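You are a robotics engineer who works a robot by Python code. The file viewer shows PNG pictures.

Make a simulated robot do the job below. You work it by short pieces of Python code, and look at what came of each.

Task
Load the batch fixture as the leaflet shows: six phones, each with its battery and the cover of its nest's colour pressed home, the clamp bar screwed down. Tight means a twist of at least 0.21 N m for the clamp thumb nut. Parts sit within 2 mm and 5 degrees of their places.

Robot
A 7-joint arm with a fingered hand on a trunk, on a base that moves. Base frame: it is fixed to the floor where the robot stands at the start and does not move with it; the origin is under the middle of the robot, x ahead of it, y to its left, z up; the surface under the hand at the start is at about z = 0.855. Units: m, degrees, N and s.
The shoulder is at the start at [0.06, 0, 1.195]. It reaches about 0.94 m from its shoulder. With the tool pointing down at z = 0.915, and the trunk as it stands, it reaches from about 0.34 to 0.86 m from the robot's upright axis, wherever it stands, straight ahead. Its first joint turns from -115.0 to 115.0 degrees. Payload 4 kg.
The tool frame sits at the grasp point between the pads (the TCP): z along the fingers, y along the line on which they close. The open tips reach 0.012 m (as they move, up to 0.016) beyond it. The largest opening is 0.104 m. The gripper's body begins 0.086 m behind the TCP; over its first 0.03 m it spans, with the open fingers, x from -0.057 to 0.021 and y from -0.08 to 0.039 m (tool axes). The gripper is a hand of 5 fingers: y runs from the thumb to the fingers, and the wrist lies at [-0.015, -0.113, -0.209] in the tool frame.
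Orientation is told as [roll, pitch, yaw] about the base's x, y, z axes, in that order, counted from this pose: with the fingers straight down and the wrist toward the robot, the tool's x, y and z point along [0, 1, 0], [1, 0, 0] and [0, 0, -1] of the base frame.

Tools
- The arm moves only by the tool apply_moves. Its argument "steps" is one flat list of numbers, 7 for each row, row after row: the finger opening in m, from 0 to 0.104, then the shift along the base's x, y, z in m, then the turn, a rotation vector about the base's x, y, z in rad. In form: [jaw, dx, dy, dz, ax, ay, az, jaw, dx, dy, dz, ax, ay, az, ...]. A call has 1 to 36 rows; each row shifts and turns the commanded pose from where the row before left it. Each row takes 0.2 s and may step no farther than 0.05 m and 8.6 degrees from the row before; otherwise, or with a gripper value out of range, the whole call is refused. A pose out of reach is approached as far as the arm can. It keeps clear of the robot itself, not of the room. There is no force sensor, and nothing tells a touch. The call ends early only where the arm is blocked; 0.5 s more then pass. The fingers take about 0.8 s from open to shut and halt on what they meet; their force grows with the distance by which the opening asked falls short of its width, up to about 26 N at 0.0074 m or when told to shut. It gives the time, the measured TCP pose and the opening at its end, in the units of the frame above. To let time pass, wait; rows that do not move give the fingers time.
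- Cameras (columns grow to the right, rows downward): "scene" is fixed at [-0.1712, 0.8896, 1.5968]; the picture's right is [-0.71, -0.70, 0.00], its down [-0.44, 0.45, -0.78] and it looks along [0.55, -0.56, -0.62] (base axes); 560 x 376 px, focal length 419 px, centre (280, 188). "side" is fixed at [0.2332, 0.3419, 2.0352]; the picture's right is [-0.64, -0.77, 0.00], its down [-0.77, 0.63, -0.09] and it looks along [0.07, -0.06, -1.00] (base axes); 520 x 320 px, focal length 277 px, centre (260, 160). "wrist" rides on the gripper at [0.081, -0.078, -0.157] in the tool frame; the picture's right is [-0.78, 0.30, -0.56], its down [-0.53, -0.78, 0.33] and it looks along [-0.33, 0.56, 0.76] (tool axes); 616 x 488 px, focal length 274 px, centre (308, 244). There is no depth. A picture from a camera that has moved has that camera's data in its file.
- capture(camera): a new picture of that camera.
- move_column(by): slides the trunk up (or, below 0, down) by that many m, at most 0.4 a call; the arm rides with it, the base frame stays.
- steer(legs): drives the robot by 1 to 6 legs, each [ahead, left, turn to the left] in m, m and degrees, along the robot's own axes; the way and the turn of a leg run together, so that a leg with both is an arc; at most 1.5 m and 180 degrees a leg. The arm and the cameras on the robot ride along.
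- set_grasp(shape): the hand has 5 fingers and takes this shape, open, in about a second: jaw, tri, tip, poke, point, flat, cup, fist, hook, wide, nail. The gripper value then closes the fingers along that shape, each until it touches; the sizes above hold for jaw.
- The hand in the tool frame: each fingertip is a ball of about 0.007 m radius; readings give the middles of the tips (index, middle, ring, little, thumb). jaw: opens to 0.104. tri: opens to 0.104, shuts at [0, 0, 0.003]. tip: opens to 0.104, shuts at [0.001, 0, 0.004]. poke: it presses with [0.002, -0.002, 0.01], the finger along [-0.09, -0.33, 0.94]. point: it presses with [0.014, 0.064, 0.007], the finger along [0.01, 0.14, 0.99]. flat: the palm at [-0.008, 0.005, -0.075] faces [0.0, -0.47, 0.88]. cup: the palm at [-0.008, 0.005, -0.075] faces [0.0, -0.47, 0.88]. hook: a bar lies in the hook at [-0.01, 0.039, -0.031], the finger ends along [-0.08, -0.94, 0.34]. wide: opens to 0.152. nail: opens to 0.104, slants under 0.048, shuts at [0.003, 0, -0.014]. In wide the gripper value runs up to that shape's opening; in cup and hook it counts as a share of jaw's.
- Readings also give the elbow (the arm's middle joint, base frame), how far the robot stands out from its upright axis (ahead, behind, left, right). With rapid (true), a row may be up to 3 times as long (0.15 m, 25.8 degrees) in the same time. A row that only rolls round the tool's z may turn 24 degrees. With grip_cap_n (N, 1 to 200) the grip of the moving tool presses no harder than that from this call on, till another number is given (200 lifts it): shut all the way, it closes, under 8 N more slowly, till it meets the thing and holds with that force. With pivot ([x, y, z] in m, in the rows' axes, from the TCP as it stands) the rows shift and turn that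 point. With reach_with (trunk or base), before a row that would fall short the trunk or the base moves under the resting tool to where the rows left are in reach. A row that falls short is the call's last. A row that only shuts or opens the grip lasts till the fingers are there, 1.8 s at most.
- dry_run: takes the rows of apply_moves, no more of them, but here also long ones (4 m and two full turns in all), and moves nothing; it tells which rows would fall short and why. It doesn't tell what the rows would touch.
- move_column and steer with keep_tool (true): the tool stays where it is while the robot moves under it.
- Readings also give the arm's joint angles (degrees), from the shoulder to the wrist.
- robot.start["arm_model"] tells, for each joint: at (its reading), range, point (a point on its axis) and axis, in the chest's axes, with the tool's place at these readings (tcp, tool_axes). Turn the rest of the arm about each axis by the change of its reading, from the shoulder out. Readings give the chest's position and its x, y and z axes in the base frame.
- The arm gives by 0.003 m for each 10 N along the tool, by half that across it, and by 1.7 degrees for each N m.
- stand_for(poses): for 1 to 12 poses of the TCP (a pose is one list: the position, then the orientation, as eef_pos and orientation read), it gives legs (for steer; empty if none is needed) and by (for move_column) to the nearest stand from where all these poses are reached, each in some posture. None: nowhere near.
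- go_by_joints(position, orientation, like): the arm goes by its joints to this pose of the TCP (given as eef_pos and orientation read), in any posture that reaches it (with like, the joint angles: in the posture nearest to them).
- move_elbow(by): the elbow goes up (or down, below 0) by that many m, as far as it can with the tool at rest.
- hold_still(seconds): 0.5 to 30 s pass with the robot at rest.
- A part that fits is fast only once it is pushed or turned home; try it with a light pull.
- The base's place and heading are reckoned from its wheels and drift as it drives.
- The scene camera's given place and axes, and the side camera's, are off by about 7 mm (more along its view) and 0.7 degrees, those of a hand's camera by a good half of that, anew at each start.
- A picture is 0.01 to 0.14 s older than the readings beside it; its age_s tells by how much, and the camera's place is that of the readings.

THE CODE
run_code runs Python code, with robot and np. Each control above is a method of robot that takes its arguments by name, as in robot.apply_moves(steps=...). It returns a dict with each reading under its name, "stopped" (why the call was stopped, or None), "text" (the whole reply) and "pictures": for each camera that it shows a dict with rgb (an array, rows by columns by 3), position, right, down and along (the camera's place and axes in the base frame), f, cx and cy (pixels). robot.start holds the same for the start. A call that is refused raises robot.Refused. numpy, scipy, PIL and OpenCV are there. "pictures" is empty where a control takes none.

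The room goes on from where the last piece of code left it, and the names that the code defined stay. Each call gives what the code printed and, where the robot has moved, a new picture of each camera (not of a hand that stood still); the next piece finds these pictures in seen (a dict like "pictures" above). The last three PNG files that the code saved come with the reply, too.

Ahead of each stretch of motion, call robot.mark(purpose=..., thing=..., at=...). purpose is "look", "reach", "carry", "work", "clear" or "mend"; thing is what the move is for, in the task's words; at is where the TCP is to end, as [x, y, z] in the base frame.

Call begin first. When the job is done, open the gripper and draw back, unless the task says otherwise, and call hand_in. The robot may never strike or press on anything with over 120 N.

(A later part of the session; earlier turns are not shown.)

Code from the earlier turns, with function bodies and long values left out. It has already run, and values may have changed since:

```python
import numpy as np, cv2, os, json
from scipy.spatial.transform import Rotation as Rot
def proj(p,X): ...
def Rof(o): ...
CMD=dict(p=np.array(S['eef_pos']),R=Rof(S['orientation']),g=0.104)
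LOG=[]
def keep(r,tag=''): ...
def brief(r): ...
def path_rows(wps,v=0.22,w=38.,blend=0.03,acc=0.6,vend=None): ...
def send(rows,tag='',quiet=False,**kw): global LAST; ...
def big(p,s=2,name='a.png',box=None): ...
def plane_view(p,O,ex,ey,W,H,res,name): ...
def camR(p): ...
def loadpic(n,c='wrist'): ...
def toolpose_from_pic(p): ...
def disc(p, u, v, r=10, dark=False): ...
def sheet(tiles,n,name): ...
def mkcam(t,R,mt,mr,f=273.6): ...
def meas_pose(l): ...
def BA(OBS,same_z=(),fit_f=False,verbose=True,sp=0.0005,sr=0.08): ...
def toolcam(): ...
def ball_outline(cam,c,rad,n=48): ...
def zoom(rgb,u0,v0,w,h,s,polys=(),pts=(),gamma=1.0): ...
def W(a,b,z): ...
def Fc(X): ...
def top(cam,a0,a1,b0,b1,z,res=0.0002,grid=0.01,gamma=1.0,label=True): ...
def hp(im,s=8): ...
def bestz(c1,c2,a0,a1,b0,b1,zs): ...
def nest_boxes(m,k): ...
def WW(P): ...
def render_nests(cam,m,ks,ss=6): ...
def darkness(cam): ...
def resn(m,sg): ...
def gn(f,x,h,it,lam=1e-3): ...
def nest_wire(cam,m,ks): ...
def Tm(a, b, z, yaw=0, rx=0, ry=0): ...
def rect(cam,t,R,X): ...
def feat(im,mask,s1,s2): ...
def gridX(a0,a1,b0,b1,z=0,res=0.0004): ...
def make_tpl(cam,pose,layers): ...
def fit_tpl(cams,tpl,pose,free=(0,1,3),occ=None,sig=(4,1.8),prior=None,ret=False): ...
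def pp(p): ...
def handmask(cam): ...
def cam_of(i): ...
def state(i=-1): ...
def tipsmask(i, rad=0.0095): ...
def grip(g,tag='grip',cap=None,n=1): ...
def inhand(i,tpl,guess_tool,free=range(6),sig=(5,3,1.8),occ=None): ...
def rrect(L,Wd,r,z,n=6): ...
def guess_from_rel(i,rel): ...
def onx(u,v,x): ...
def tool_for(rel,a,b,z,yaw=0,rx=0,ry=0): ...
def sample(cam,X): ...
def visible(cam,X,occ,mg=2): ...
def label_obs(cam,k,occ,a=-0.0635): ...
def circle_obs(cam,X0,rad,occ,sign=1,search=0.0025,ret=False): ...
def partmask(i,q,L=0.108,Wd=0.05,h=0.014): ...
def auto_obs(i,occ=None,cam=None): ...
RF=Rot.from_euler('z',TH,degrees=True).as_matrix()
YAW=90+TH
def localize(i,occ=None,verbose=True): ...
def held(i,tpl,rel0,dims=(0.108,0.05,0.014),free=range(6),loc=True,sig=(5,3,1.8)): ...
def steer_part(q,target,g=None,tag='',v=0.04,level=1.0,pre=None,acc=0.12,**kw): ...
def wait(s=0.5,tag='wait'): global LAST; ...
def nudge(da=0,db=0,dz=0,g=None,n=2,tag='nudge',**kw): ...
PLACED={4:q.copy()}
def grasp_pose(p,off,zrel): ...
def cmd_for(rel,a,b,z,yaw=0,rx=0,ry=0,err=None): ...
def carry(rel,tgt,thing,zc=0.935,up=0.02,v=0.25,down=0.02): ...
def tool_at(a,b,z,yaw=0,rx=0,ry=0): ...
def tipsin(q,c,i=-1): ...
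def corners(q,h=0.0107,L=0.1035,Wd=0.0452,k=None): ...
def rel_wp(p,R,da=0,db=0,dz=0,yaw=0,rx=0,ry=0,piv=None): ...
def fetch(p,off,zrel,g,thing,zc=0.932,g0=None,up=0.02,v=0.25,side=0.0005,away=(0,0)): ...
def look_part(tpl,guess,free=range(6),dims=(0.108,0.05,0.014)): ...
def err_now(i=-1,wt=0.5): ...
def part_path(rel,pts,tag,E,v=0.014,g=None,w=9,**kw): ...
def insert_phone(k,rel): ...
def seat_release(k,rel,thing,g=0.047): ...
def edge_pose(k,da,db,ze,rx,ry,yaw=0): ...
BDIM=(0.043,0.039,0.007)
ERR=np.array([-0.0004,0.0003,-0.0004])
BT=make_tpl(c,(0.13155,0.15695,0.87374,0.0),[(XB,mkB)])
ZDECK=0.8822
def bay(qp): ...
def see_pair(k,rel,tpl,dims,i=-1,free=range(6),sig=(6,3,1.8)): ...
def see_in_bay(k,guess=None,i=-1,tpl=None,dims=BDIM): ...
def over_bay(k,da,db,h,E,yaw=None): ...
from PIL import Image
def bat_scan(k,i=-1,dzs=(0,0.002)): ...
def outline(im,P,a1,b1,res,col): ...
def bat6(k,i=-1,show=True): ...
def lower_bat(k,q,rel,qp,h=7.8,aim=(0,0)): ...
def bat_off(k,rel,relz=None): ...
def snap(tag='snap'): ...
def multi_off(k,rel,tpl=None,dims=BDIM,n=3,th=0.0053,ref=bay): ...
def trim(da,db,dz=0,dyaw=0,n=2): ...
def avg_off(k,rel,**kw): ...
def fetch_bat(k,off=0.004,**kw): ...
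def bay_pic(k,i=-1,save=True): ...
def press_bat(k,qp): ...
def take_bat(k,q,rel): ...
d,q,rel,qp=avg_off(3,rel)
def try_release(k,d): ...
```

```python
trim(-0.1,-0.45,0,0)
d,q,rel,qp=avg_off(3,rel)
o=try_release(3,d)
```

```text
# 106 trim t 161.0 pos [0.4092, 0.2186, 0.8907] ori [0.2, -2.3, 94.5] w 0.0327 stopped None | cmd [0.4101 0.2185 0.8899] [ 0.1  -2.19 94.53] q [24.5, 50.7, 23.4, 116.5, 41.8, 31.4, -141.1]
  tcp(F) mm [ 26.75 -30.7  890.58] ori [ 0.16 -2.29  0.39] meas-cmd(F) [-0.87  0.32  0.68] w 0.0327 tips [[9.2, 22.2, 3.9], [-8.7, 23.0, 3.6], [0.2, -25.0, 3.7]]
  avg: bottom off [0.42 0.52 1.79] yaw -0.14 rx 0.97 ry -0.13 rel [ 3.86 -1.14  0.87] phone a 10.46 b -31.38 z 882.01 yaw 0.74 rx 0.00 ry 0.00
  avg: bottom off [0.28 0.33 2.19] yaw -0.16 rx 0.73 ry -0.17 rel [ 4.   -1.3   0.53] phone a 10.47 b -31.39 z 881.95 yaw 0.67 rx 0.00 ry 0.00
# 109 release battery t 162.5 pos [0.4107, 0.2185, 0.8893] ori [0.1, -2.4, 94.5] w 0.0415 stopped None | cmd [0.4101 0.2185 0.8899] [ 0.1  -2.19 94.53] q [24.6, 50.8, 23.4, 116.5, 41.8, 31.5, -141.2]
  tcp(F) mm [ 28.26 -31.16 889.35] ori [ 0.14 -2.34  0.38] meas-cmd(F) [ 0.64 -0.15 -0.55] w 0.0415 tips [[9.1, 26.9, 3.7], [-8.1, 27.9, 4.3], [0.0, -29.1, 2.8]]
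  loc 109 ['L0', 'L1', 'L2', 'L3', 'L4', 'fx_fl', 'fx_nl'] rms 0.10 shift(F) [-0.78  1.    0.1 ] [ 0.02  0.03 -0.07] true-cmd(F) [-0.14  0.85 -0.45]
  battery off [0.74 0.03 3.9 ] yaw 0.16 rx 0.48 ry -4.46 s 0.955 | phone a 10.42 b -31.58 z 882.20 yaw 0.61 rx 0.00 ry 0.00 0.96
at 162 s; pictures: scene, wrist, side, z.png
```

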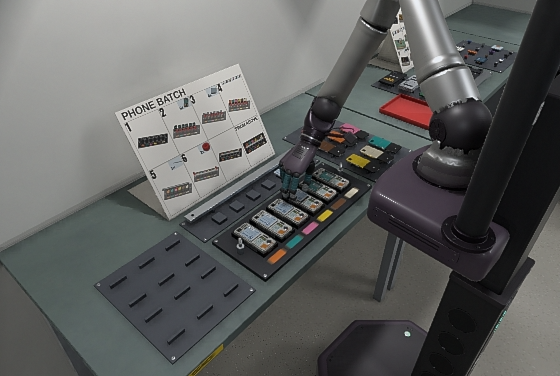

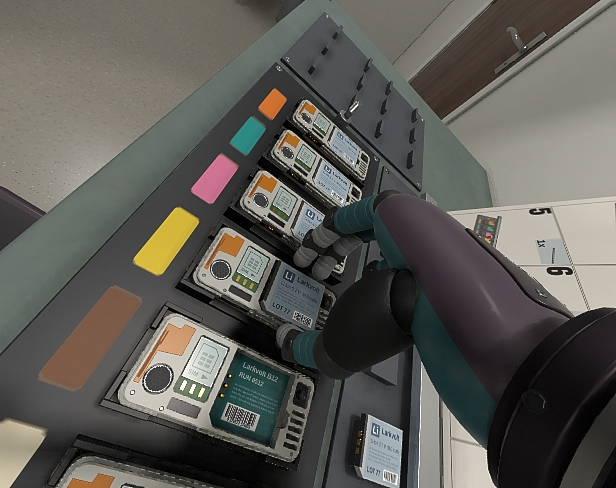

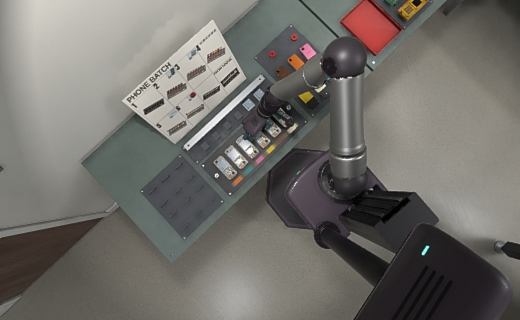

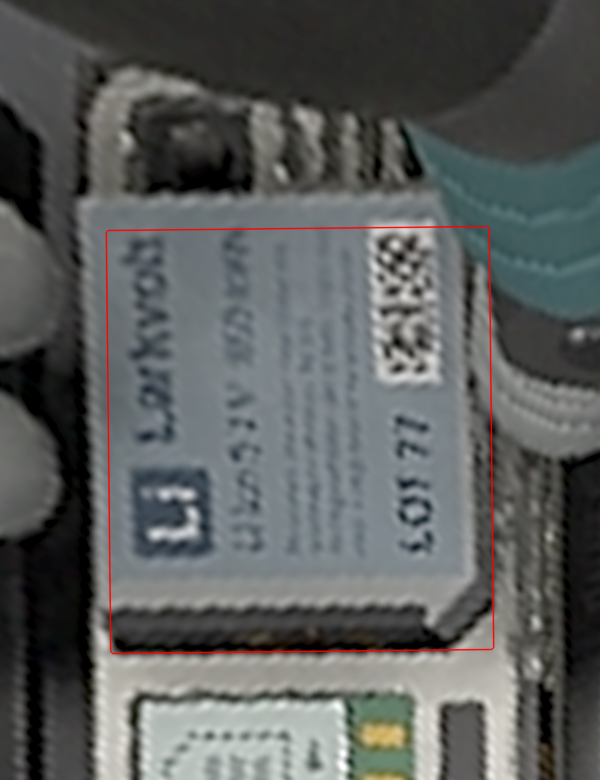

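```python
def end_push(k,qp):
    PLACED[k]=qp;b=bay(qp);R=Rof([0,0,YAW]);E=np.array([0,0.0002,0.0004])
    p1=W(b[0]+0.0385,b[1]-0.004,0.8925)-RF@E;p2=W(b[0]+0.0332,b[1]-0.004,0.8922)-RF@E
    robot.mark(purpose='work',thing='nudge battery %d into its bay'%(k+1),at=list(p2))
    c0=CMD['p']
    rows=path_rows([(np.r_[c0[:2],0.9015],CMD['R'],CMD['g']*0.9),(np.r_[((c0+p1)/2)[:2],0.903],R,0.0),(np.r_[p1[:2],0.902],R,0.0),(p1,R,0.0)],v=0.1,acc=0.3,vend=0.15,blend=0.005)
    rows+=[[0,*((p2-p1)/3),0,0,0]]*3
    r=send(rows,'push battery end',grip_cap_n=20);state();return bat6(k)
o=end_push(3,o[1])
```

```text
# 110 push battery end t 164.9 pos [0.4394, 0.2163, 0.8938] ori [0.3, 0.0, 93.8] w 0.0083 stopped None | cmd [0.4389 0.2159 0.8918] [ 0.    0.   94.07] q [19.9, 49.9, 20.2, 111.7, 40.3, 33.9, -135.8]
  tcp(F) mm [ 56.61 -35.23 894.31] ori [ 0.22  0.03 -0.31] meas-cmd(F) [0.44 0.42 2.51] w 0.0083 tips [[6.6, -1.0, 0.1], [-10.0, -4.3, 0.0], [1.3, -10.0, -1.1]]
  loc 110 ['L0', 'L1', 'L2', 'L3', 'bt_nl', 'fx_fl', 'fx_nl'] rms 0.62 shift(F) [-0.12  0.7   0.75] [-0.02  0.03 -0.03] true-cmd(F) [0.32 1.12 3.26]
  battery off [  9.45  15.19 -26.  ] yaw -2.06 rx 17.96 ry 3.76 s 0.267 | phone a 10.48 b -31.62 z 882.20 yaw 0.80 rx 0.00 ry 0.00 0.91
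at 165 s; pictures: scene, wrist, side, z.png
```

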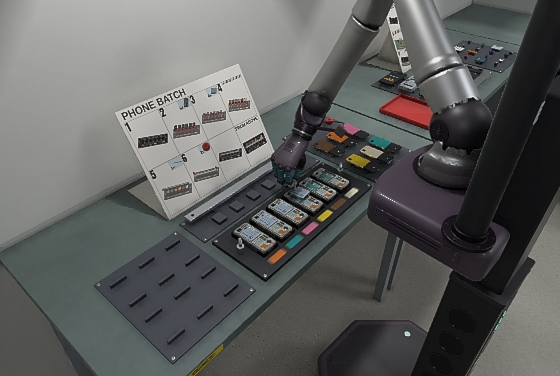

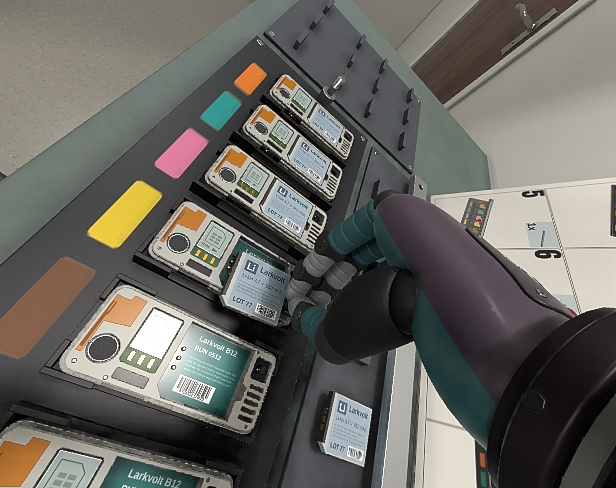

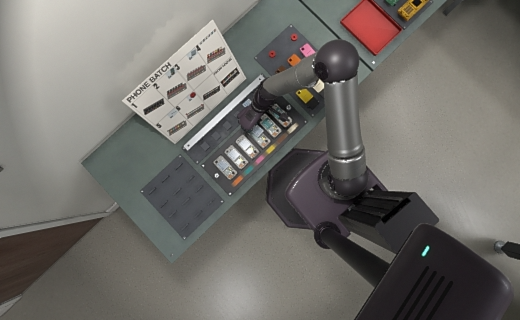

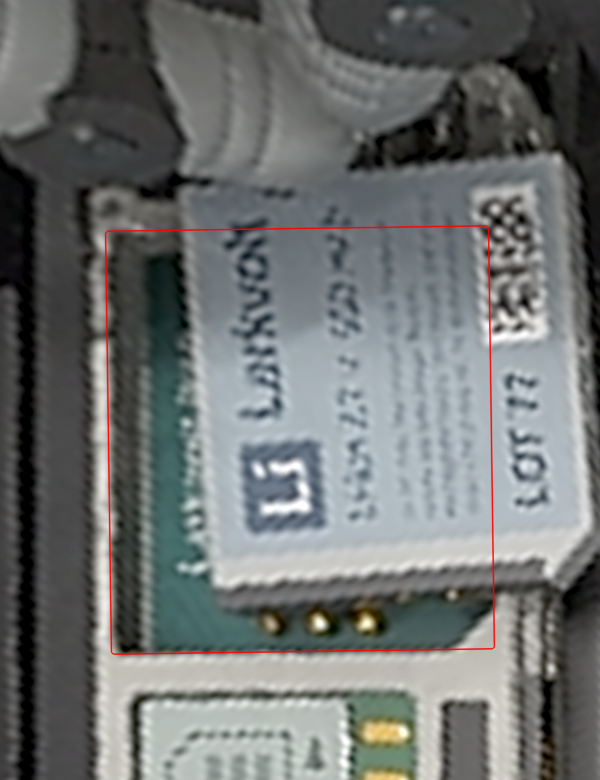

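```python
b=bay(PLACED[3]);i=110
g=np.r_[b[0]+0.0035,b[1]-0.0105,ZDECK+0.0055,b[3]+4,0,0]
c=localize(i,partmask(i,g,*BDIM))
q,s=fit_tpl(c,BT,g,free=range(6),occ=tipsmask(i),sig=(9,5,3,1.8));print(pp(q),s,((q[:3]-b[:3])*1e3).round(2));tipsin(q,c)
u=proj(c,W(0.03,-0.04,0.885))
Image.fromarray(zoom(c['rgb'],u[0]-70,u[1]-60,140,110,9,gamma=0.7)).save('z.png')
```

```text
loc 110 ['L0', 'L1', 'L2', 'L3', 'bt_nl', 'fx_fl', 'fx_nl'] rms 0.62 shift(F) [-0.12  0.7   0.75] [-0.02  0.03 -0.03] true-cmd(F) [0.32 1.12 3.26]
a 26.97 b -42.81 z 888.44 yaw 4.79 rx -0.39 ry -0.34 0.9132011 [  4.   -11.36   6.24]
  tips in part frame [[23.5, 5.3, 6.4], [39.7, 0.6, 6.3], [28.0, -4.1, 7.5]]
at 165 s; pictures: z.png
```

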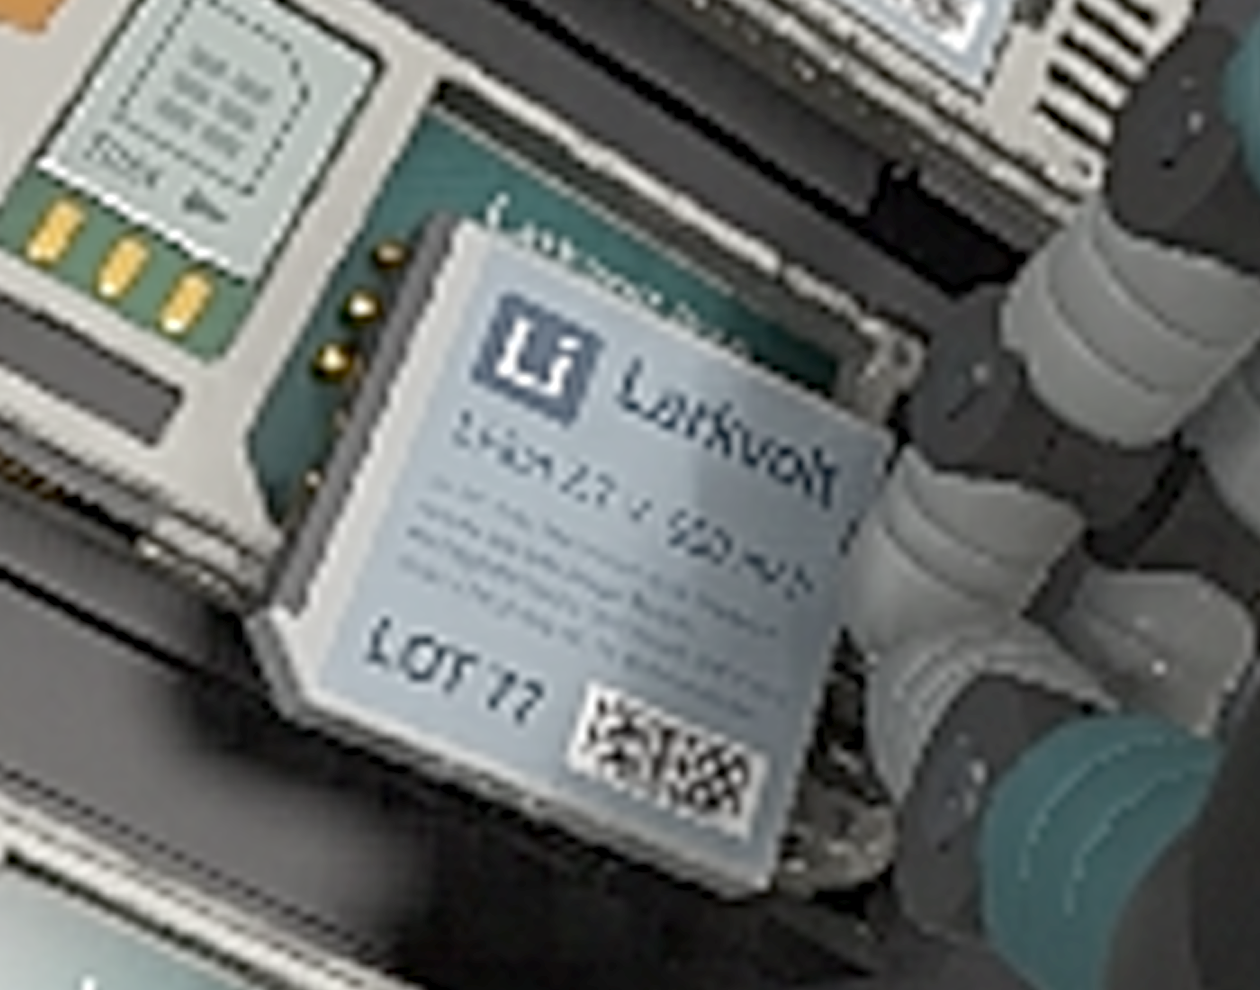

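```python
qb=np.r_[0.0273,-0.0424,0.8877,4.8,0,0]
t,R=Tm(*qb[:4],2.0,0);t=t+R@np.array([0.001,0.0,0.0012])-RF@np.array([0,0.0004,0.0002]);R=R@RF.T@Rof([0,0,YAW])
robot.mark(purpose='mend',thing='grip battery 4 anew',at=list(t))
c0=CMD['p'].copy();R0c=CMD['R'].copy()
rows=[[0,0,0,0.009,0,0,0],[0,0,0,0.007,0,0,0]]
CMD['p']=c0+[0,0,0.016]
rr=path_rows([(np.r_[((c0+t)/2)[:2],0.909],R0c,0.0),(np.r_[t[:2],0.905],R,0.0375),(t+[0,0,0.007],R,0.0375)],v=0.06,acc=0.3,vend=0.15,blend=0.004)
CMD['p']=c0
for x in rr[1:]:x[0]=0.0375
rr[0][0]=0.0
rows+=rr
print(np.round(rows,4))
r=send(rows,'over battery 4');state()
q,rel,c=look_part(BT,qb,free=range(6),dims=BDIM)
```

```text
[[ 0.      0.      0.      0.009   0.      0.      0.    ]
 [ 0.      0.      0.      0.007   0.      0.      0.    ]
 [ 0.     -0.0052 -0.0017  0.0005 -0.      0.      0.    ]
 [ 0.0375 -0.0105 -0.0035  0.0001  0.0052  0.0006  0.0126]
 [ 0.0375 -0.0098 -0.0033 -0.0032  0.0259  0.0029  0.0625]
 [ 0.0375 -0.0018 -0.0006 -0.0066  0.0036  0.0004  0.0086]
 [ 0.0375  0.      0.     -0.0028  0.      0.      0.    ]]
# 111 over battery 4 t 167.1 pos [0.4116, 0.2053, 0.8972] ori [0.1, -2.0, 98.9] w 0.0382 stopped None | cmd [0.4116 0.2068 0.8957] [ 0.   -2.   98.87] q [23.8, 49.6, 21.4, 114.8, 37.5, 36.1, -140.9]
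  tcp(F) mm [ 28.13 -43.66 896.77] ori [ 0.01 -2.    4.83] meas-cmd(F) [-0.17 -0.9   1.07] w 0.0382 tips [[9.2, 26.2, 3.5], [-8.7, 26.9, 4.0], [0.1, -27.0, 3.2]]
  loc 111 ['L0', 'L1', 'L2', 'L3', 'L4', 'fx_fl', 'fx_nl'] rms 0.10 shift(F) [ 0.25  1.38 -0.24] [ 0.01 -0.01 -0.02] true-cmd(F) [0.08 0.47 0.82]
  part a 26.80 b -42.02 z 887.90 yaw 5.26 rx 0.31 ry -0.55 score 0.95 rel [1.56 0.1  8.63]
  tips in part frame [[-7.4, 26.0, 6.0], [10.5, 26.6, 5.3], [1.3, -27.3, 4.6]]
at 167 s; pictures: scene, wrist, side
```

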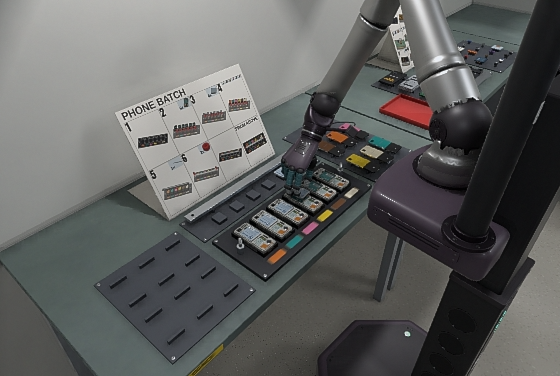

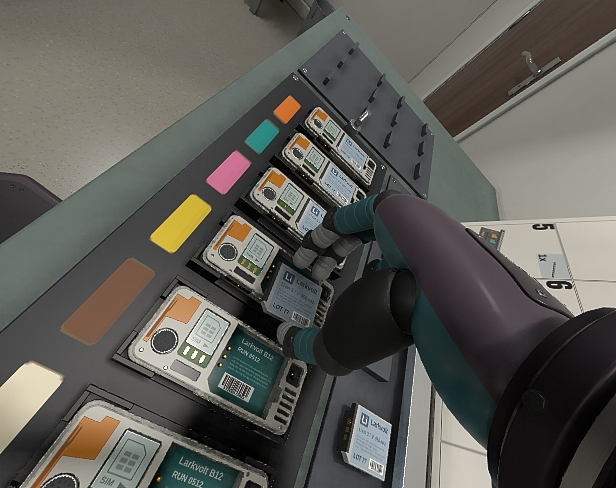

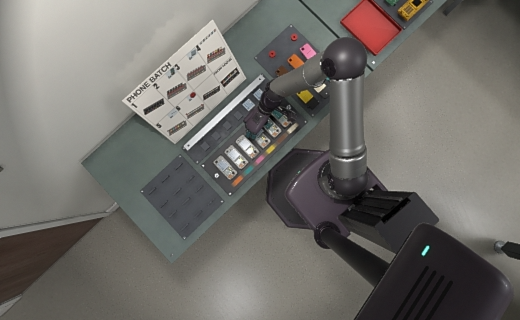

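```python
nudge(0,0,-7.6,n=2,tag='down to battery');state()
q,rel,c=look_part(BT,q,free=range(6),dims=BDIM)
if rel[0][2]<0.0019:
    grip(0.0,'grip battery',cap=10)
    q,rel,c=look_part(BT,q,free=range(6),dims=BDIM)
```

```text
# 112 down to battery t 168.0 pos [0.4118, 0.2061, 0.8898] ori [0.2, -2.0, 98.9] w 0.0379 stopped None | cmd [0.4116 0.2068 0.8881] [ 0.   -2.   98.87] q [23.9, 50.8, 21.5, 114.5, 37.5, 35.2, -141.4]
  tcp(F) mm [ 28.52 -43.18 889.15] ori [ 0.06 -2.03  4.81] meas-cmd(F) [ 0.22 -0.42  1.05] w 0.0379 tips [[9.2, 26.2, 3.5], [-9.6, 25.3, 3.2], [0.1, -25.2, 3.2]]
  loc 112 ['L0', 'L1', 'L2', 'L3', 'L4', 'fx_fl', 'fx_nl'] rms 0.10 shift(F) [-0.54  1.24  0.15] [ 0.01 -0.01 -0.  ] true-cmd(F) [-0.32  0.81  1.21]
  part a 26.86 b -41.94 z 887.76 yaw 5.02 rx -0.28 ry -0.98 score 0.96 rel [1.11 0.04 1.55]
  tips in part frame [[-8.0, 26.2, -0.7], [10.8, 25.3, -0.8], [0.9, -25.2, -2.7]]
# 113 grip battery t 168.8 pos [0.41, 0.2059, 0.8879] ori [0.1, -2.0, 98.9] w 0.0334 stopped None | cmd [0.4116 0.2068 0.8881] [ 0.   -2.   98.87] q [24.0, 50.9, 21.5, 114.4, 37.5, 35.2, -141.5]
  tcp(F) mm [ 27.64 -43.5  887.96] ori [ 0.   -2.02  4.8 ] meas-cmd(F) [-0.66 -0.74 -0.14] w 0.0334 tips [[8.6, 25.2, 3.7], [-8.1, 24.8, 3.2], [-0.5, -22.8, 3.9]]
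  loc 113 ['L0', 'L1', 'L2', 'L3', 'L4', 'fx_fl', 'fx_nl'] rms 0.13 shift(F) [0.41 1.1  0.67] [ 0.01  0.01 -0.01] true-cmd(F) [-0.25  0.36  0.53]
  part a 26.38 b -41.78 z 888.16 yaw 4.29 rx -0.66 ry -0.70 score 0.96 rel [1.6  0.74 0.49]
  tips in part frame [[-7.2, 24.5, -2.0], [9.5, 24.2, -1.7], [2.3, -23.3, -4.5]]
at 169 s; pictures: scene, wrist, side
```

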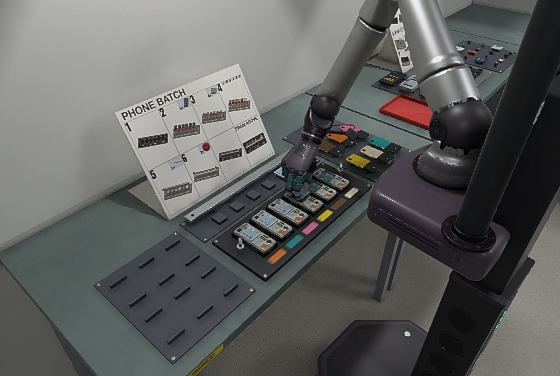

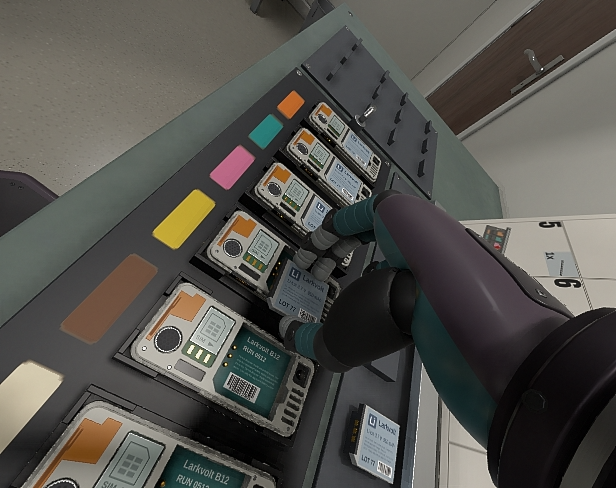

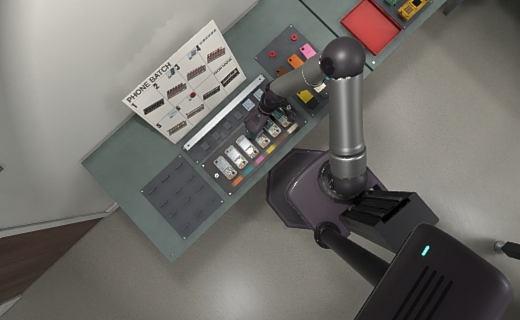

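```python
b=bay(PLACED[3]);E=np.array([-0.0003,0.0005,0.0005])
robot.mark(purpose='mend',thing='set battery 4 into its bay',at=list(W(b[0],b[1],0.891)))
part_path(rel,[(q[0],q[1],0.8945,q[3],0,0),(b[0]-0.0003,b[1],0.8945,b[3],0,0),(b[0]-0.0003,b[1],0.8905,b[3],0,0)],'over bay',E,v=0.03)
d,q,rel,qp=avg_off(3,rel)
def try_release(k,d):
    if -0.65<d[0]<0.2 and -0.4<d[1]<0.65:
        robot.mark(purpose='clear',thing='battery %d'%(k+1),at=list(CMD['p']))
        grip(0.041,'release battery');return bat6(k)
o=try_release(3,d)
```

```text
# 114 over bay t 170.6 pos [0.4065, 0.2163, 0.8911] ori [0.7, -2.8, 95.0] w 0.031 stopped None | cmd [0.4072 0.2166 0.8904] [ 0.7  -2.7  95.15] q [24.4, 50.6, 22.5, 116.3, 41.6, 33.0, -141.5]
  tcp(F) mm [ 24.09 -33.3  891.11] ori [ 0.74 -2.74  0.87] meas-cmd(F) [-0.5  -0.63  0.67] w 0.031 tips [[8.3, 24.4, 4.6], [-10.0, 24.0, 4.0], [0.1, -23.6, 2.4]]
  avg: bottom off [-0.3  -1.08  2.63] yaw -0.28 rx -0.06 ry -0.65 rel [ 1.27 -0.07  1.09] phone a 10.48 b -31.47 z 881.78 yaw 0.58 rx 0.00 ry 0.00
  avg: bottom off [-0.09 -0.88  2.31] yaw -0.33 rx -0.03 ry -1.08 rel [1.1  0.11 1.43] phone a 10.48 b -31.46 z 881.77 yaw 0.57 rx 0.00 ry 0.00
at 171 s; pictures: scene, wrist, side
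```

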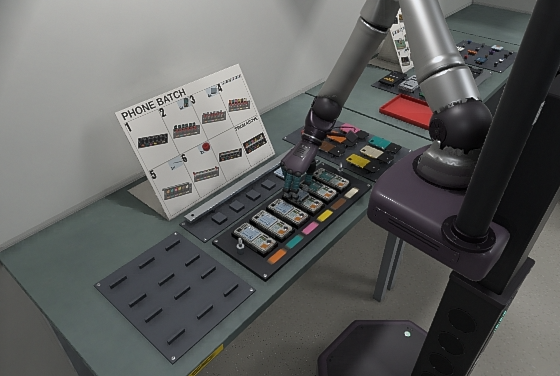

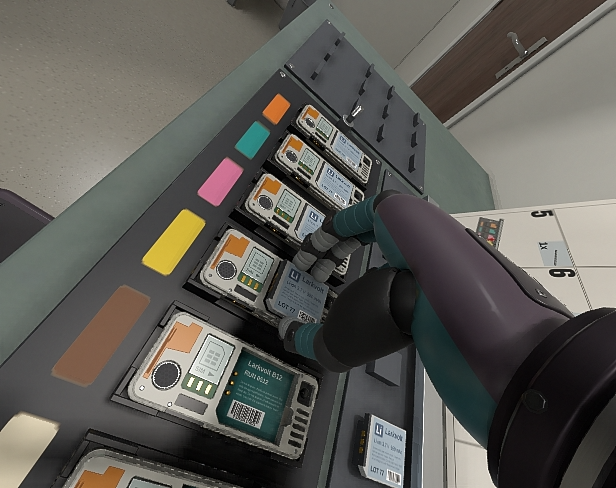

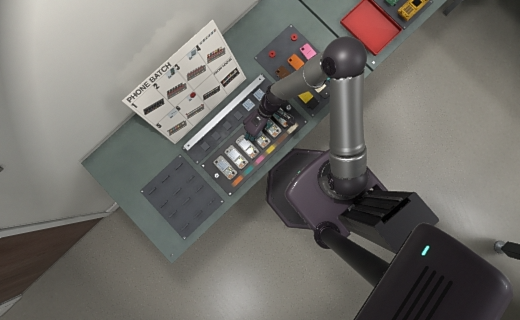

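```python
trim(-0.1,1.0,0,0.3)
d,q,rel,qp=avg_off(3,rel)
o=try_release(3,d)
```

```text
# 117 trim t 171.2 pos [0.406, 0.217, 0.8903] ori [0.8, -2.6, 95.4] w 0.031 stopped None | cmd [0.407  0.2176 0.8904] [ 0.7  -2.7  95.45] q [24.1, 50.6, 22.5, 116.3, 41.4, 33.1, -141.3]
  tcp(F) mm [ 23.8  -32.02 890.22] ori [ 0.78 -2.64  1.32] meas-cmd(F) [-0.69 -0.35 -0.22] w 0.031 tips [[8.3, 24.4, 4.6], [-10.0, 24.0, 4.0], [0.1, -23.6, 2.4]]
  avg: bottom off [-0.31  0.77  2.25] yaw 0.35 rx 0.38 ry -0.99 rel [0.93 0.29 1.87] phone a 10.58 b -31.58 z 881.62 yaw 0.37 rx 0.00 ry 0.00
  avg: bottom off [-0.38  0.63  2.46] yaw 0.23 rx -0.08 ry -1.09 rel [1.03 0.17 1.61] phone a 10.57 b -31.61 z 881.66 yaw 0.36 rx 0.00 ry 0.00
at 171 s; pictures: scene, wrist, side
```

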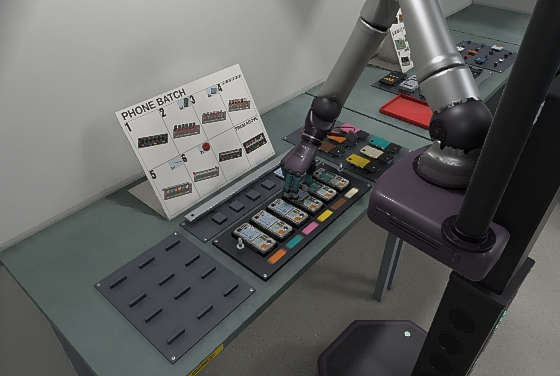

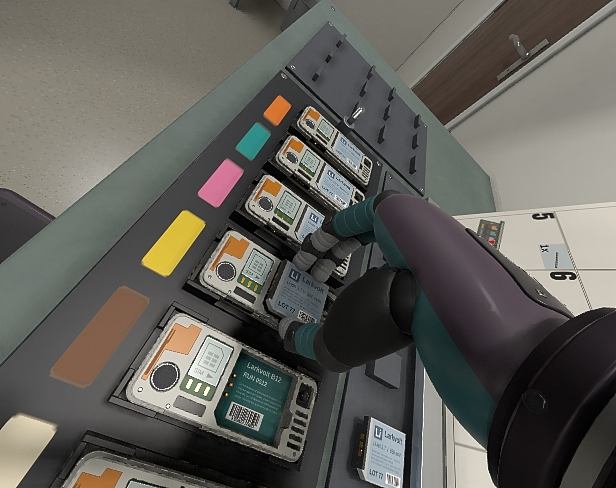

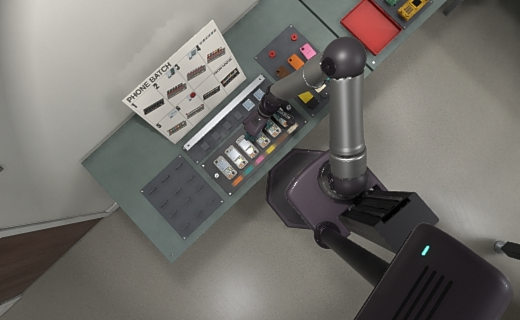

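```python
robot.mark(purpose='clear',thing='battery 4',at=list(CMD['p']))
grip(0.041,'release battery');o=bat6(3)
```

```text
# 120 release battery t 172.6 pos [0.406, 0.2173, 0.8903] ori [0.9, -2.6, 95.5] w 0.0386 stopped None | cmd [0.407  0.2176 0.8904] [ 0.7  -2.7  95.45] q [24.0, 50.6, 22.5, 116.2, 41.3, 33.2, -141.3]
  tcp(F) mm [ 23.77 -31.76 890.2 ] ori [ 0.85 -2.64  1.4 ] meas-cmd(F) [-0.72 -0.09 -0.23] w 0.0386 tips [[8.2, 27.2, 4.1], [-8.8, 27.8, 4.4], [0.4, -28.8, 2.2]]
  loc 120 ['L0', 'L1', 'L2', 'L3', 'L4', 'fx_fl', 'fx_nl'] rms 0.09 shift(F) [-0.08  1.    0.71] [ 0.11 -0.   -0.02] true-cmd(F) [-0.8   0.91  0.48]
  battery off [-0.35 -0.27  4.14] yaw 1.28 rx 8.75 ry 1.81 s 0.956 | phone a 10.48 b -31.87 z 882.20 yaw 0.41 rx 0.00 ry 0.00 0.96
at 173 s; pictures: scene, wrist, side, z.png
```

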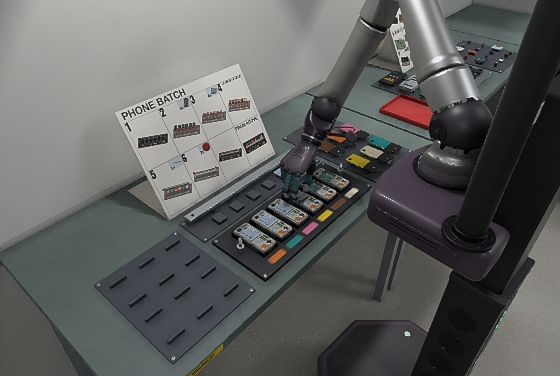

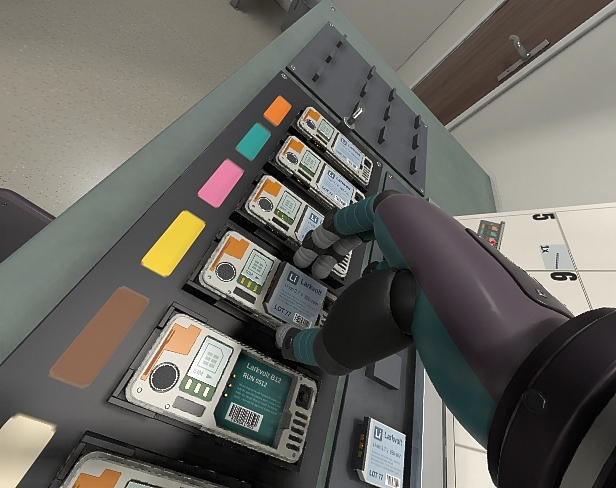

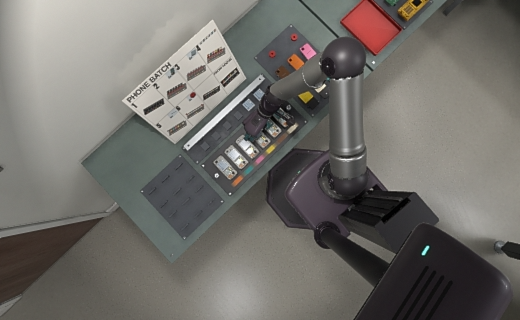

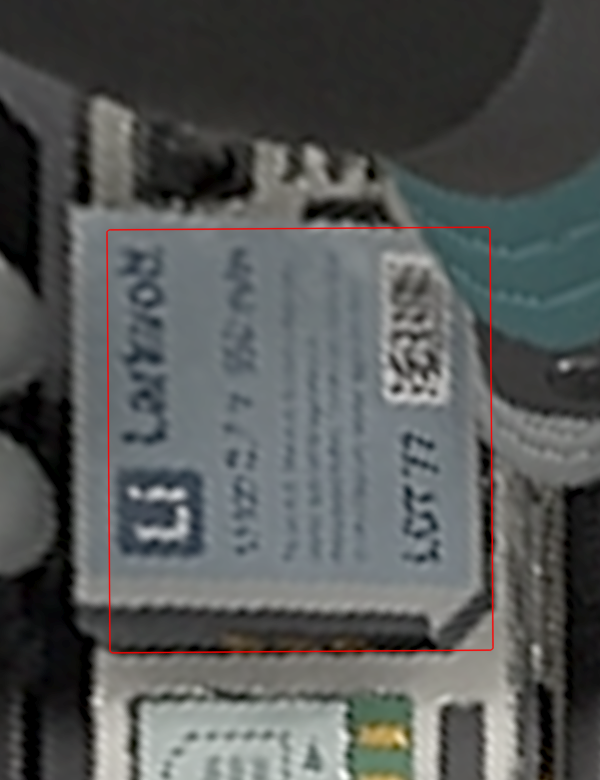

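```python
robot.mark(purpose='work',thing='nudge battery 4 into its bay',at=list(CMD['p']+RF@[0,-0.004,0]))
nudge(0.3,-4.0,0.3,n=3,tag='side tap');state();o=bat6(3)
```

```text
# 121 side tap t 173.6 pos [0.4065, 0.2135, 0.8903] ori [0.9, -2.6, 95.5] w 0.0386 stopped None | cmd [0.4076 0.2136 0.8907] [ 0.7  -2.7  95.45] q [24.3, 50.6, 22.3, 116.1, 41.1, 33.5, -141.4]
  tcp(F) mm [ 23.94 -34.98 890.22] ori [ 0.85 -2.68  1.39] meas-cmd(F) [-0.85  0.69 -0.52] w 0.0386 tips [[8.2, 27.2, 4.1], [-8.8, 27.8, 4.4], [0.4, -28.8, 2.2]]
  loc 121 ['L0', 'L1', 'L2', 'L3', 'L4', 'fx_fl', 'fx_nl'] rms 0.10 shift(F) [-0.04  1.03  0.55] [ 0.05  0.   -0.04] true-cmd(F) [-0.89  1.72  0.03]
  battery off [-0.07 -0.2   3.4 ] yaw 1.59 rx 9.40 ry 1.27 s 0.955 | phone a 10.48 b -31.91 z 882.20 yaw 0.40 rx 0.00 ry 0.00 0.97
at 174 s; pictures: scene, wrist, side, z.png
```

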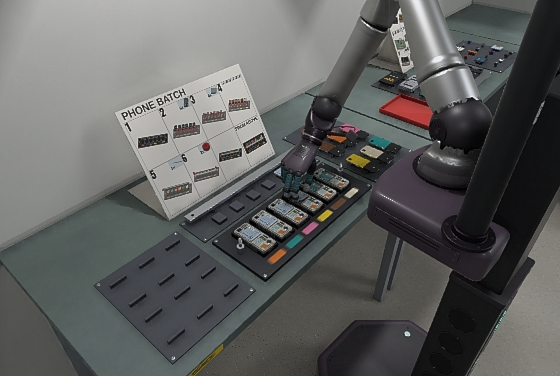

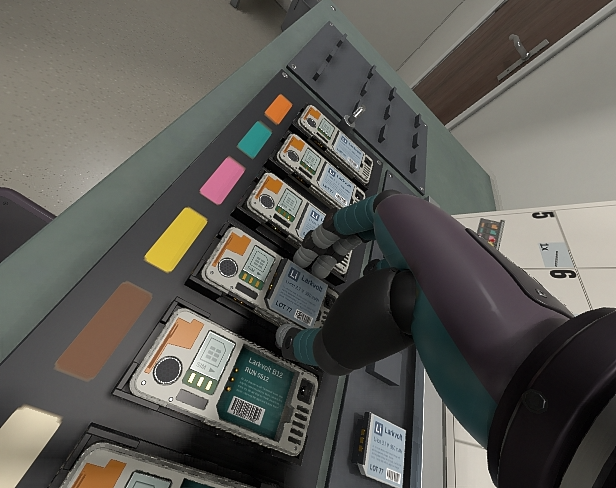

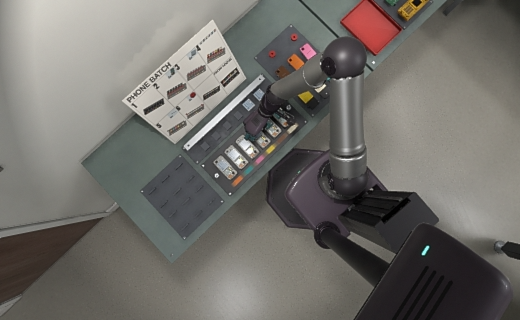

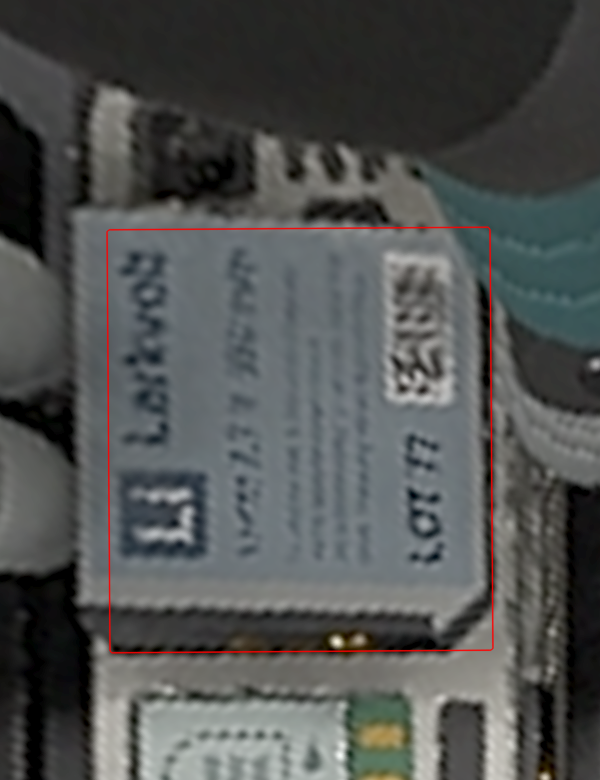

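```python
trim(2.0,-1.3,0,-4.0,n=3);o=bat6(3)
```

```text
# 122 trim t 174.8 pos [0.4085, 0.2121, 0.8914] ori [1.0, -2.7, 91.5] w 0.0405 stopped None | cmd [0.4097 0.2125 0.8907] [ 0.7  -2.7  91.45] q [26.0, 50.6, 23.2, 117.1, 43.4, 31.4, -141.2]
  tcp(F) mm [ 25.82 -36.79 890.85] ori [ 0.99 -2.74 -2.57] meas-cmd(F) [-0.97  0.18  0.12] w 0.0405 tips [[9.0, 28.7, 4.3], [-8.8, 27.8, 4.4], [0.4, -28.8, 2.2]]
  loc 122 ['L0', 'L1', 'L2', 'L3', 'L4', 'fx_fl', 'fx_nl'] rms 0.08 shift(F) [-0.03  0.64 -0.11] [0.02 0.   0.  ] true-cmd(F) [-1.    0.82  0.  ]
  battery off [ 0.7  -0.71  3.18] yaw -0.60 rx 9.27 ry 0.96 s 0.947 | phone a 10.73 b -32.16 z 882.20 yaw 0.08 rx 0.00 ry 0.00 0.97
at 175 s; pictures: scene, wrist, side, z.png
```

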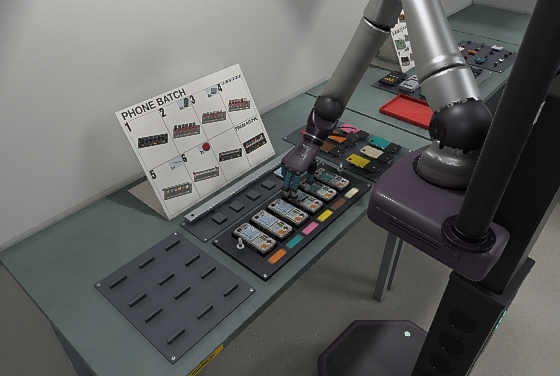

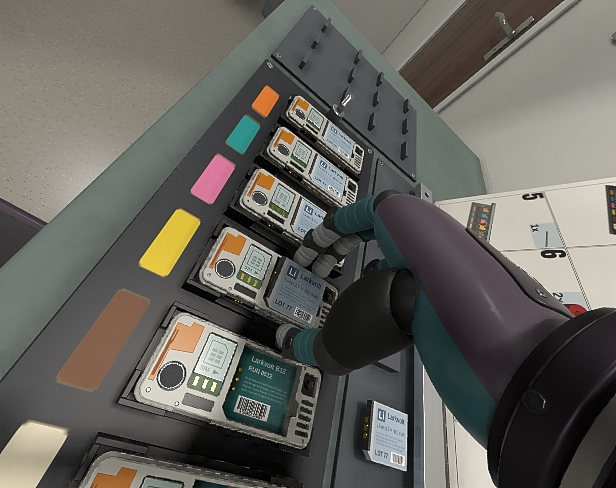

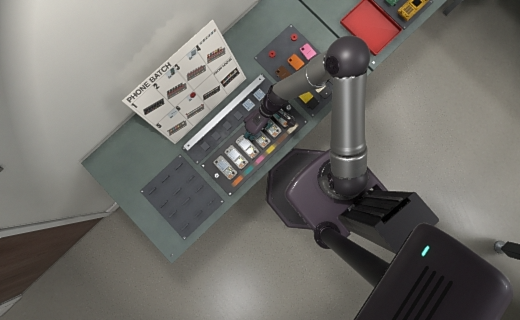

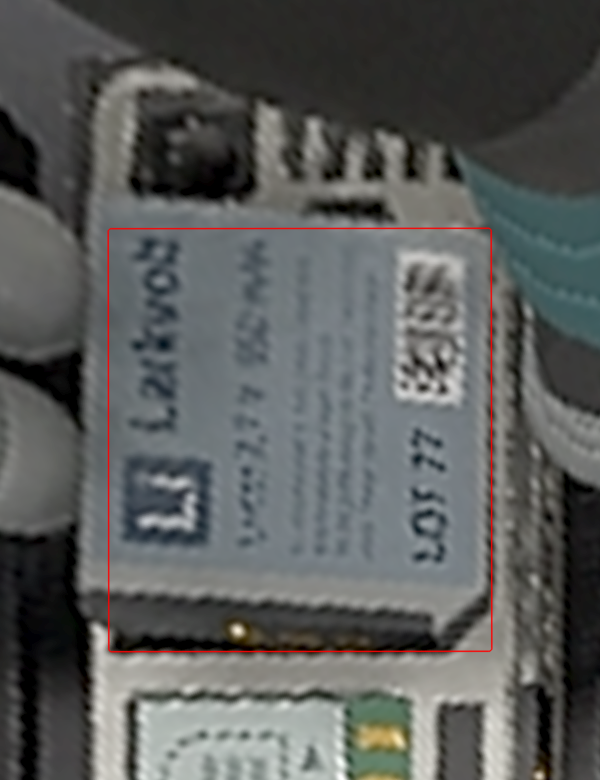

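```python
g=CMD['g']
rows=[[g,*(RF@[-0.0007,0,0]),0,0,np.radians(0.5)]]*2+[[g,*(RF@[0,0.0005,-0.0003]),0,0,0],[g,*(RF@[0,0.0015,0]),0,0,0]]
send(rows,'side tap');state();o=bat6(3)
```

```text
# 123 side tap t 176.3 pos [0.4072, 0.215, 0.8901] ori [0.9, -2.9, 92.4] w 0.0385 stopped None | cmd [0.4082 0.2144 0.8904] [ 0.7  -2.7  92.45] q [25.8, 50.8, 23.4, 117.0, 43.1, 31.4, -141.5]
  tcp(F) mm [ 25.02 -34.35 890.33] ori [ 0.84 -2.91 -1.72] meas-cmd(F) [-0.37  0.62 -0.1 ] w 0.0385 tips [[9.0, 28.7, 4.3], [-7.7, 27.1, 4.3], [0.4, -28.8, 2.2]]
  loc 123 ['L0', 'L1', 'L2', 'L3', 'L4', 'fx_fl', 'fx_nl'] rms 0.09 shift(F) [ 0.49  0.68 -0.31] [-0.01  0.01 -0.01] true-cmd(F) [ 0.12  1.31 -0.41]
  battery off [0.29 0.   1.58] yaw -0.25 rx -0.16 ry 4.94 s 0.943 | phone a 10.74 b -32.20 z 882.20 yaw 0.03 rx 0.00 ry 0.00 0.96
at 176 s; pictures: scene, wrist, side, z.png
```

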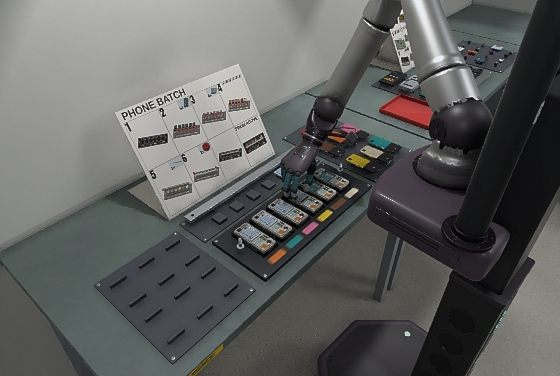

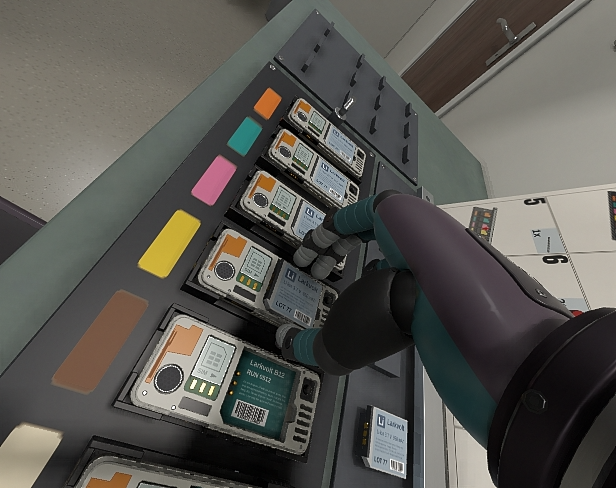

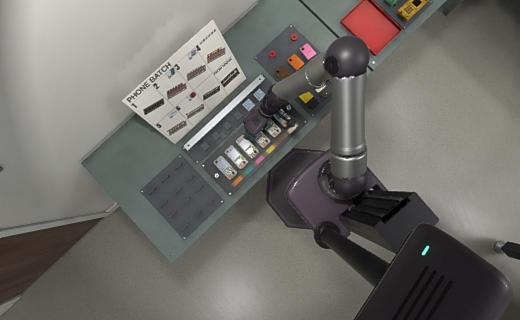

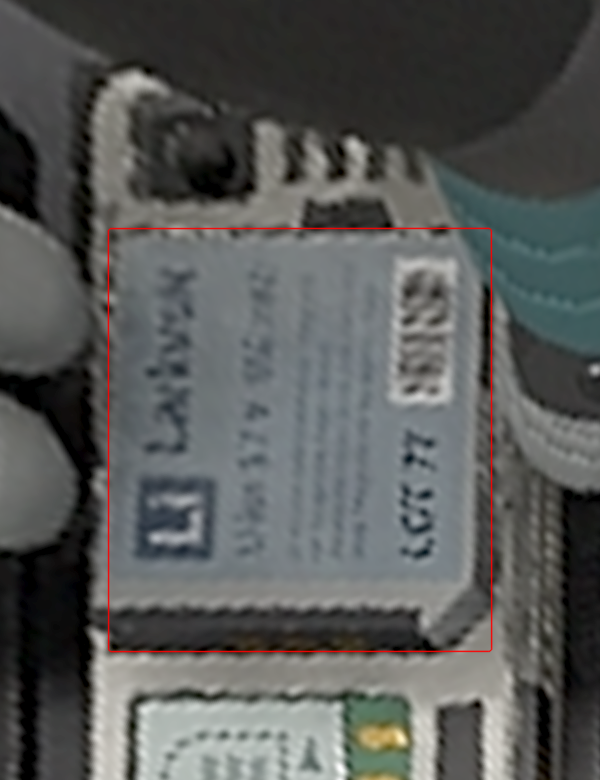

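```python
def press_bat(k,qp):
    PLACED[k]=qp;b=bay(qp);R=Rof([0,0,YAW])
    tgt=W(b[0]-0.0015,b[1]-0.001,0.8852)-RF@ERR
    robot.mark(purpose='work',thing='press battery %d home'%(k+1),at=list(tgt))
    c0=CMD['p'];d=tgt-c0;rv=Rot.from_matrix(R@CMD['R'].T).as_rotvec();up=0.901-c0[2];g=CMD['g']
    rows=[[g,0,0,up*0.7,0,0,0],[g,d[0]/3,d[1]/3,up*0.3,*(rv/3)],[0,d[0]/3,d[1]/3,0,*(rv/3)],[0,d[0]/3,d[1]/3,-0.001,*(rv/3)],[0,0,0,-0.003,0,0,0]]
    rest=tgt[2]-0.897
    rows+=[[0,0,0,rest*f,0,0,0] for f in(0.35,0.35,0.3)]
    r=send(rows,'press battery',grip_cap_n=20);state();return bay_pic(k)
im=press_bat(3,o[1])
zz=Fc(meas_pose(LOG[-1])[0])[2]
if zz<0.8929:
    q,rel,c=fetch_bat(4)
    o=bat6(3);sheet([im,o[3]],2,'z.png')
```

```text
# 124 press battery t 178.4 pos [0.4048, 0.2134, 0.8907] ori [0.0, 0.3, 94.2] w 0.0 stopped None | cmd [0.4049 0.2156 0.8856] [ 0.    0.   94.07] q [23.3, 49.0, 22.8, 118.0, 41.4, 29.3, -139.8]
  tcp(F) mm [ 21.97 -35.16 891.96] ori [-0.08  0.27  0.02] meas-cmd(F) [-0.22 -1.67  6.36] w 0.0 tips [[9.8, 0.1, 2.6], [-8.4, 1.8, 1.9], [0.3, -4.1, 1.8]]
  loc 124 ['L0', 'L1', 'L2', 'L3', 'L4', 'fx_fl', 'fx_nl'] rms 0.08 shift(F) [ 0.05  0.71 -0.33] [-0.01  0.01  0.01] true-cmd(F) [-0.17 -0.95  6.02]
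# 125 at battery 5 t 180.7 pos [0.5287, 0.161, 0.8743] ori [0.4, -2.1, 94.2] w 0.041 stopped None | cmd [0.5284 0.1616 0.8745] [ 0.   -2.   94.01] q [20.7, 59.3, 15.0, 90.8, 33.8, 47.9, -132.4]
  tcp(F) mm [141.31 -96.85 874.18] ori [ 0.31 -2.07  0.05] meas-cmd(F) [-0.24 -0.74 -0.32] w 0.041 tips [[7.9, 28.2, 3.8], [-7.6, 27.7, 4.4], [0.6, -29.9, 3.0]]
no landmarks
  part a 137.00 b -97.37 z 873.48 yaw -0.07 rx 0.00 ry 0.00 score 0.94 rel [ 4.3  -0.54  0.71]
  tips in part frame [[-3.7, 28.8, -2.0], [11.8, 28.4, -2.7], [3.8, -29.2, -3.4]]
no landmarks
  battery off [-0.17 -0.02  0.08] yaw 0.34 rx -0.10 ry -0.09 s 0.945 | phone a 10.73 b -32.23 z 882.20 yaw -0.06 rx 0.00 ry 0.00 0.86
at 181 s; pictures: scene, wrist, side, z.png
```

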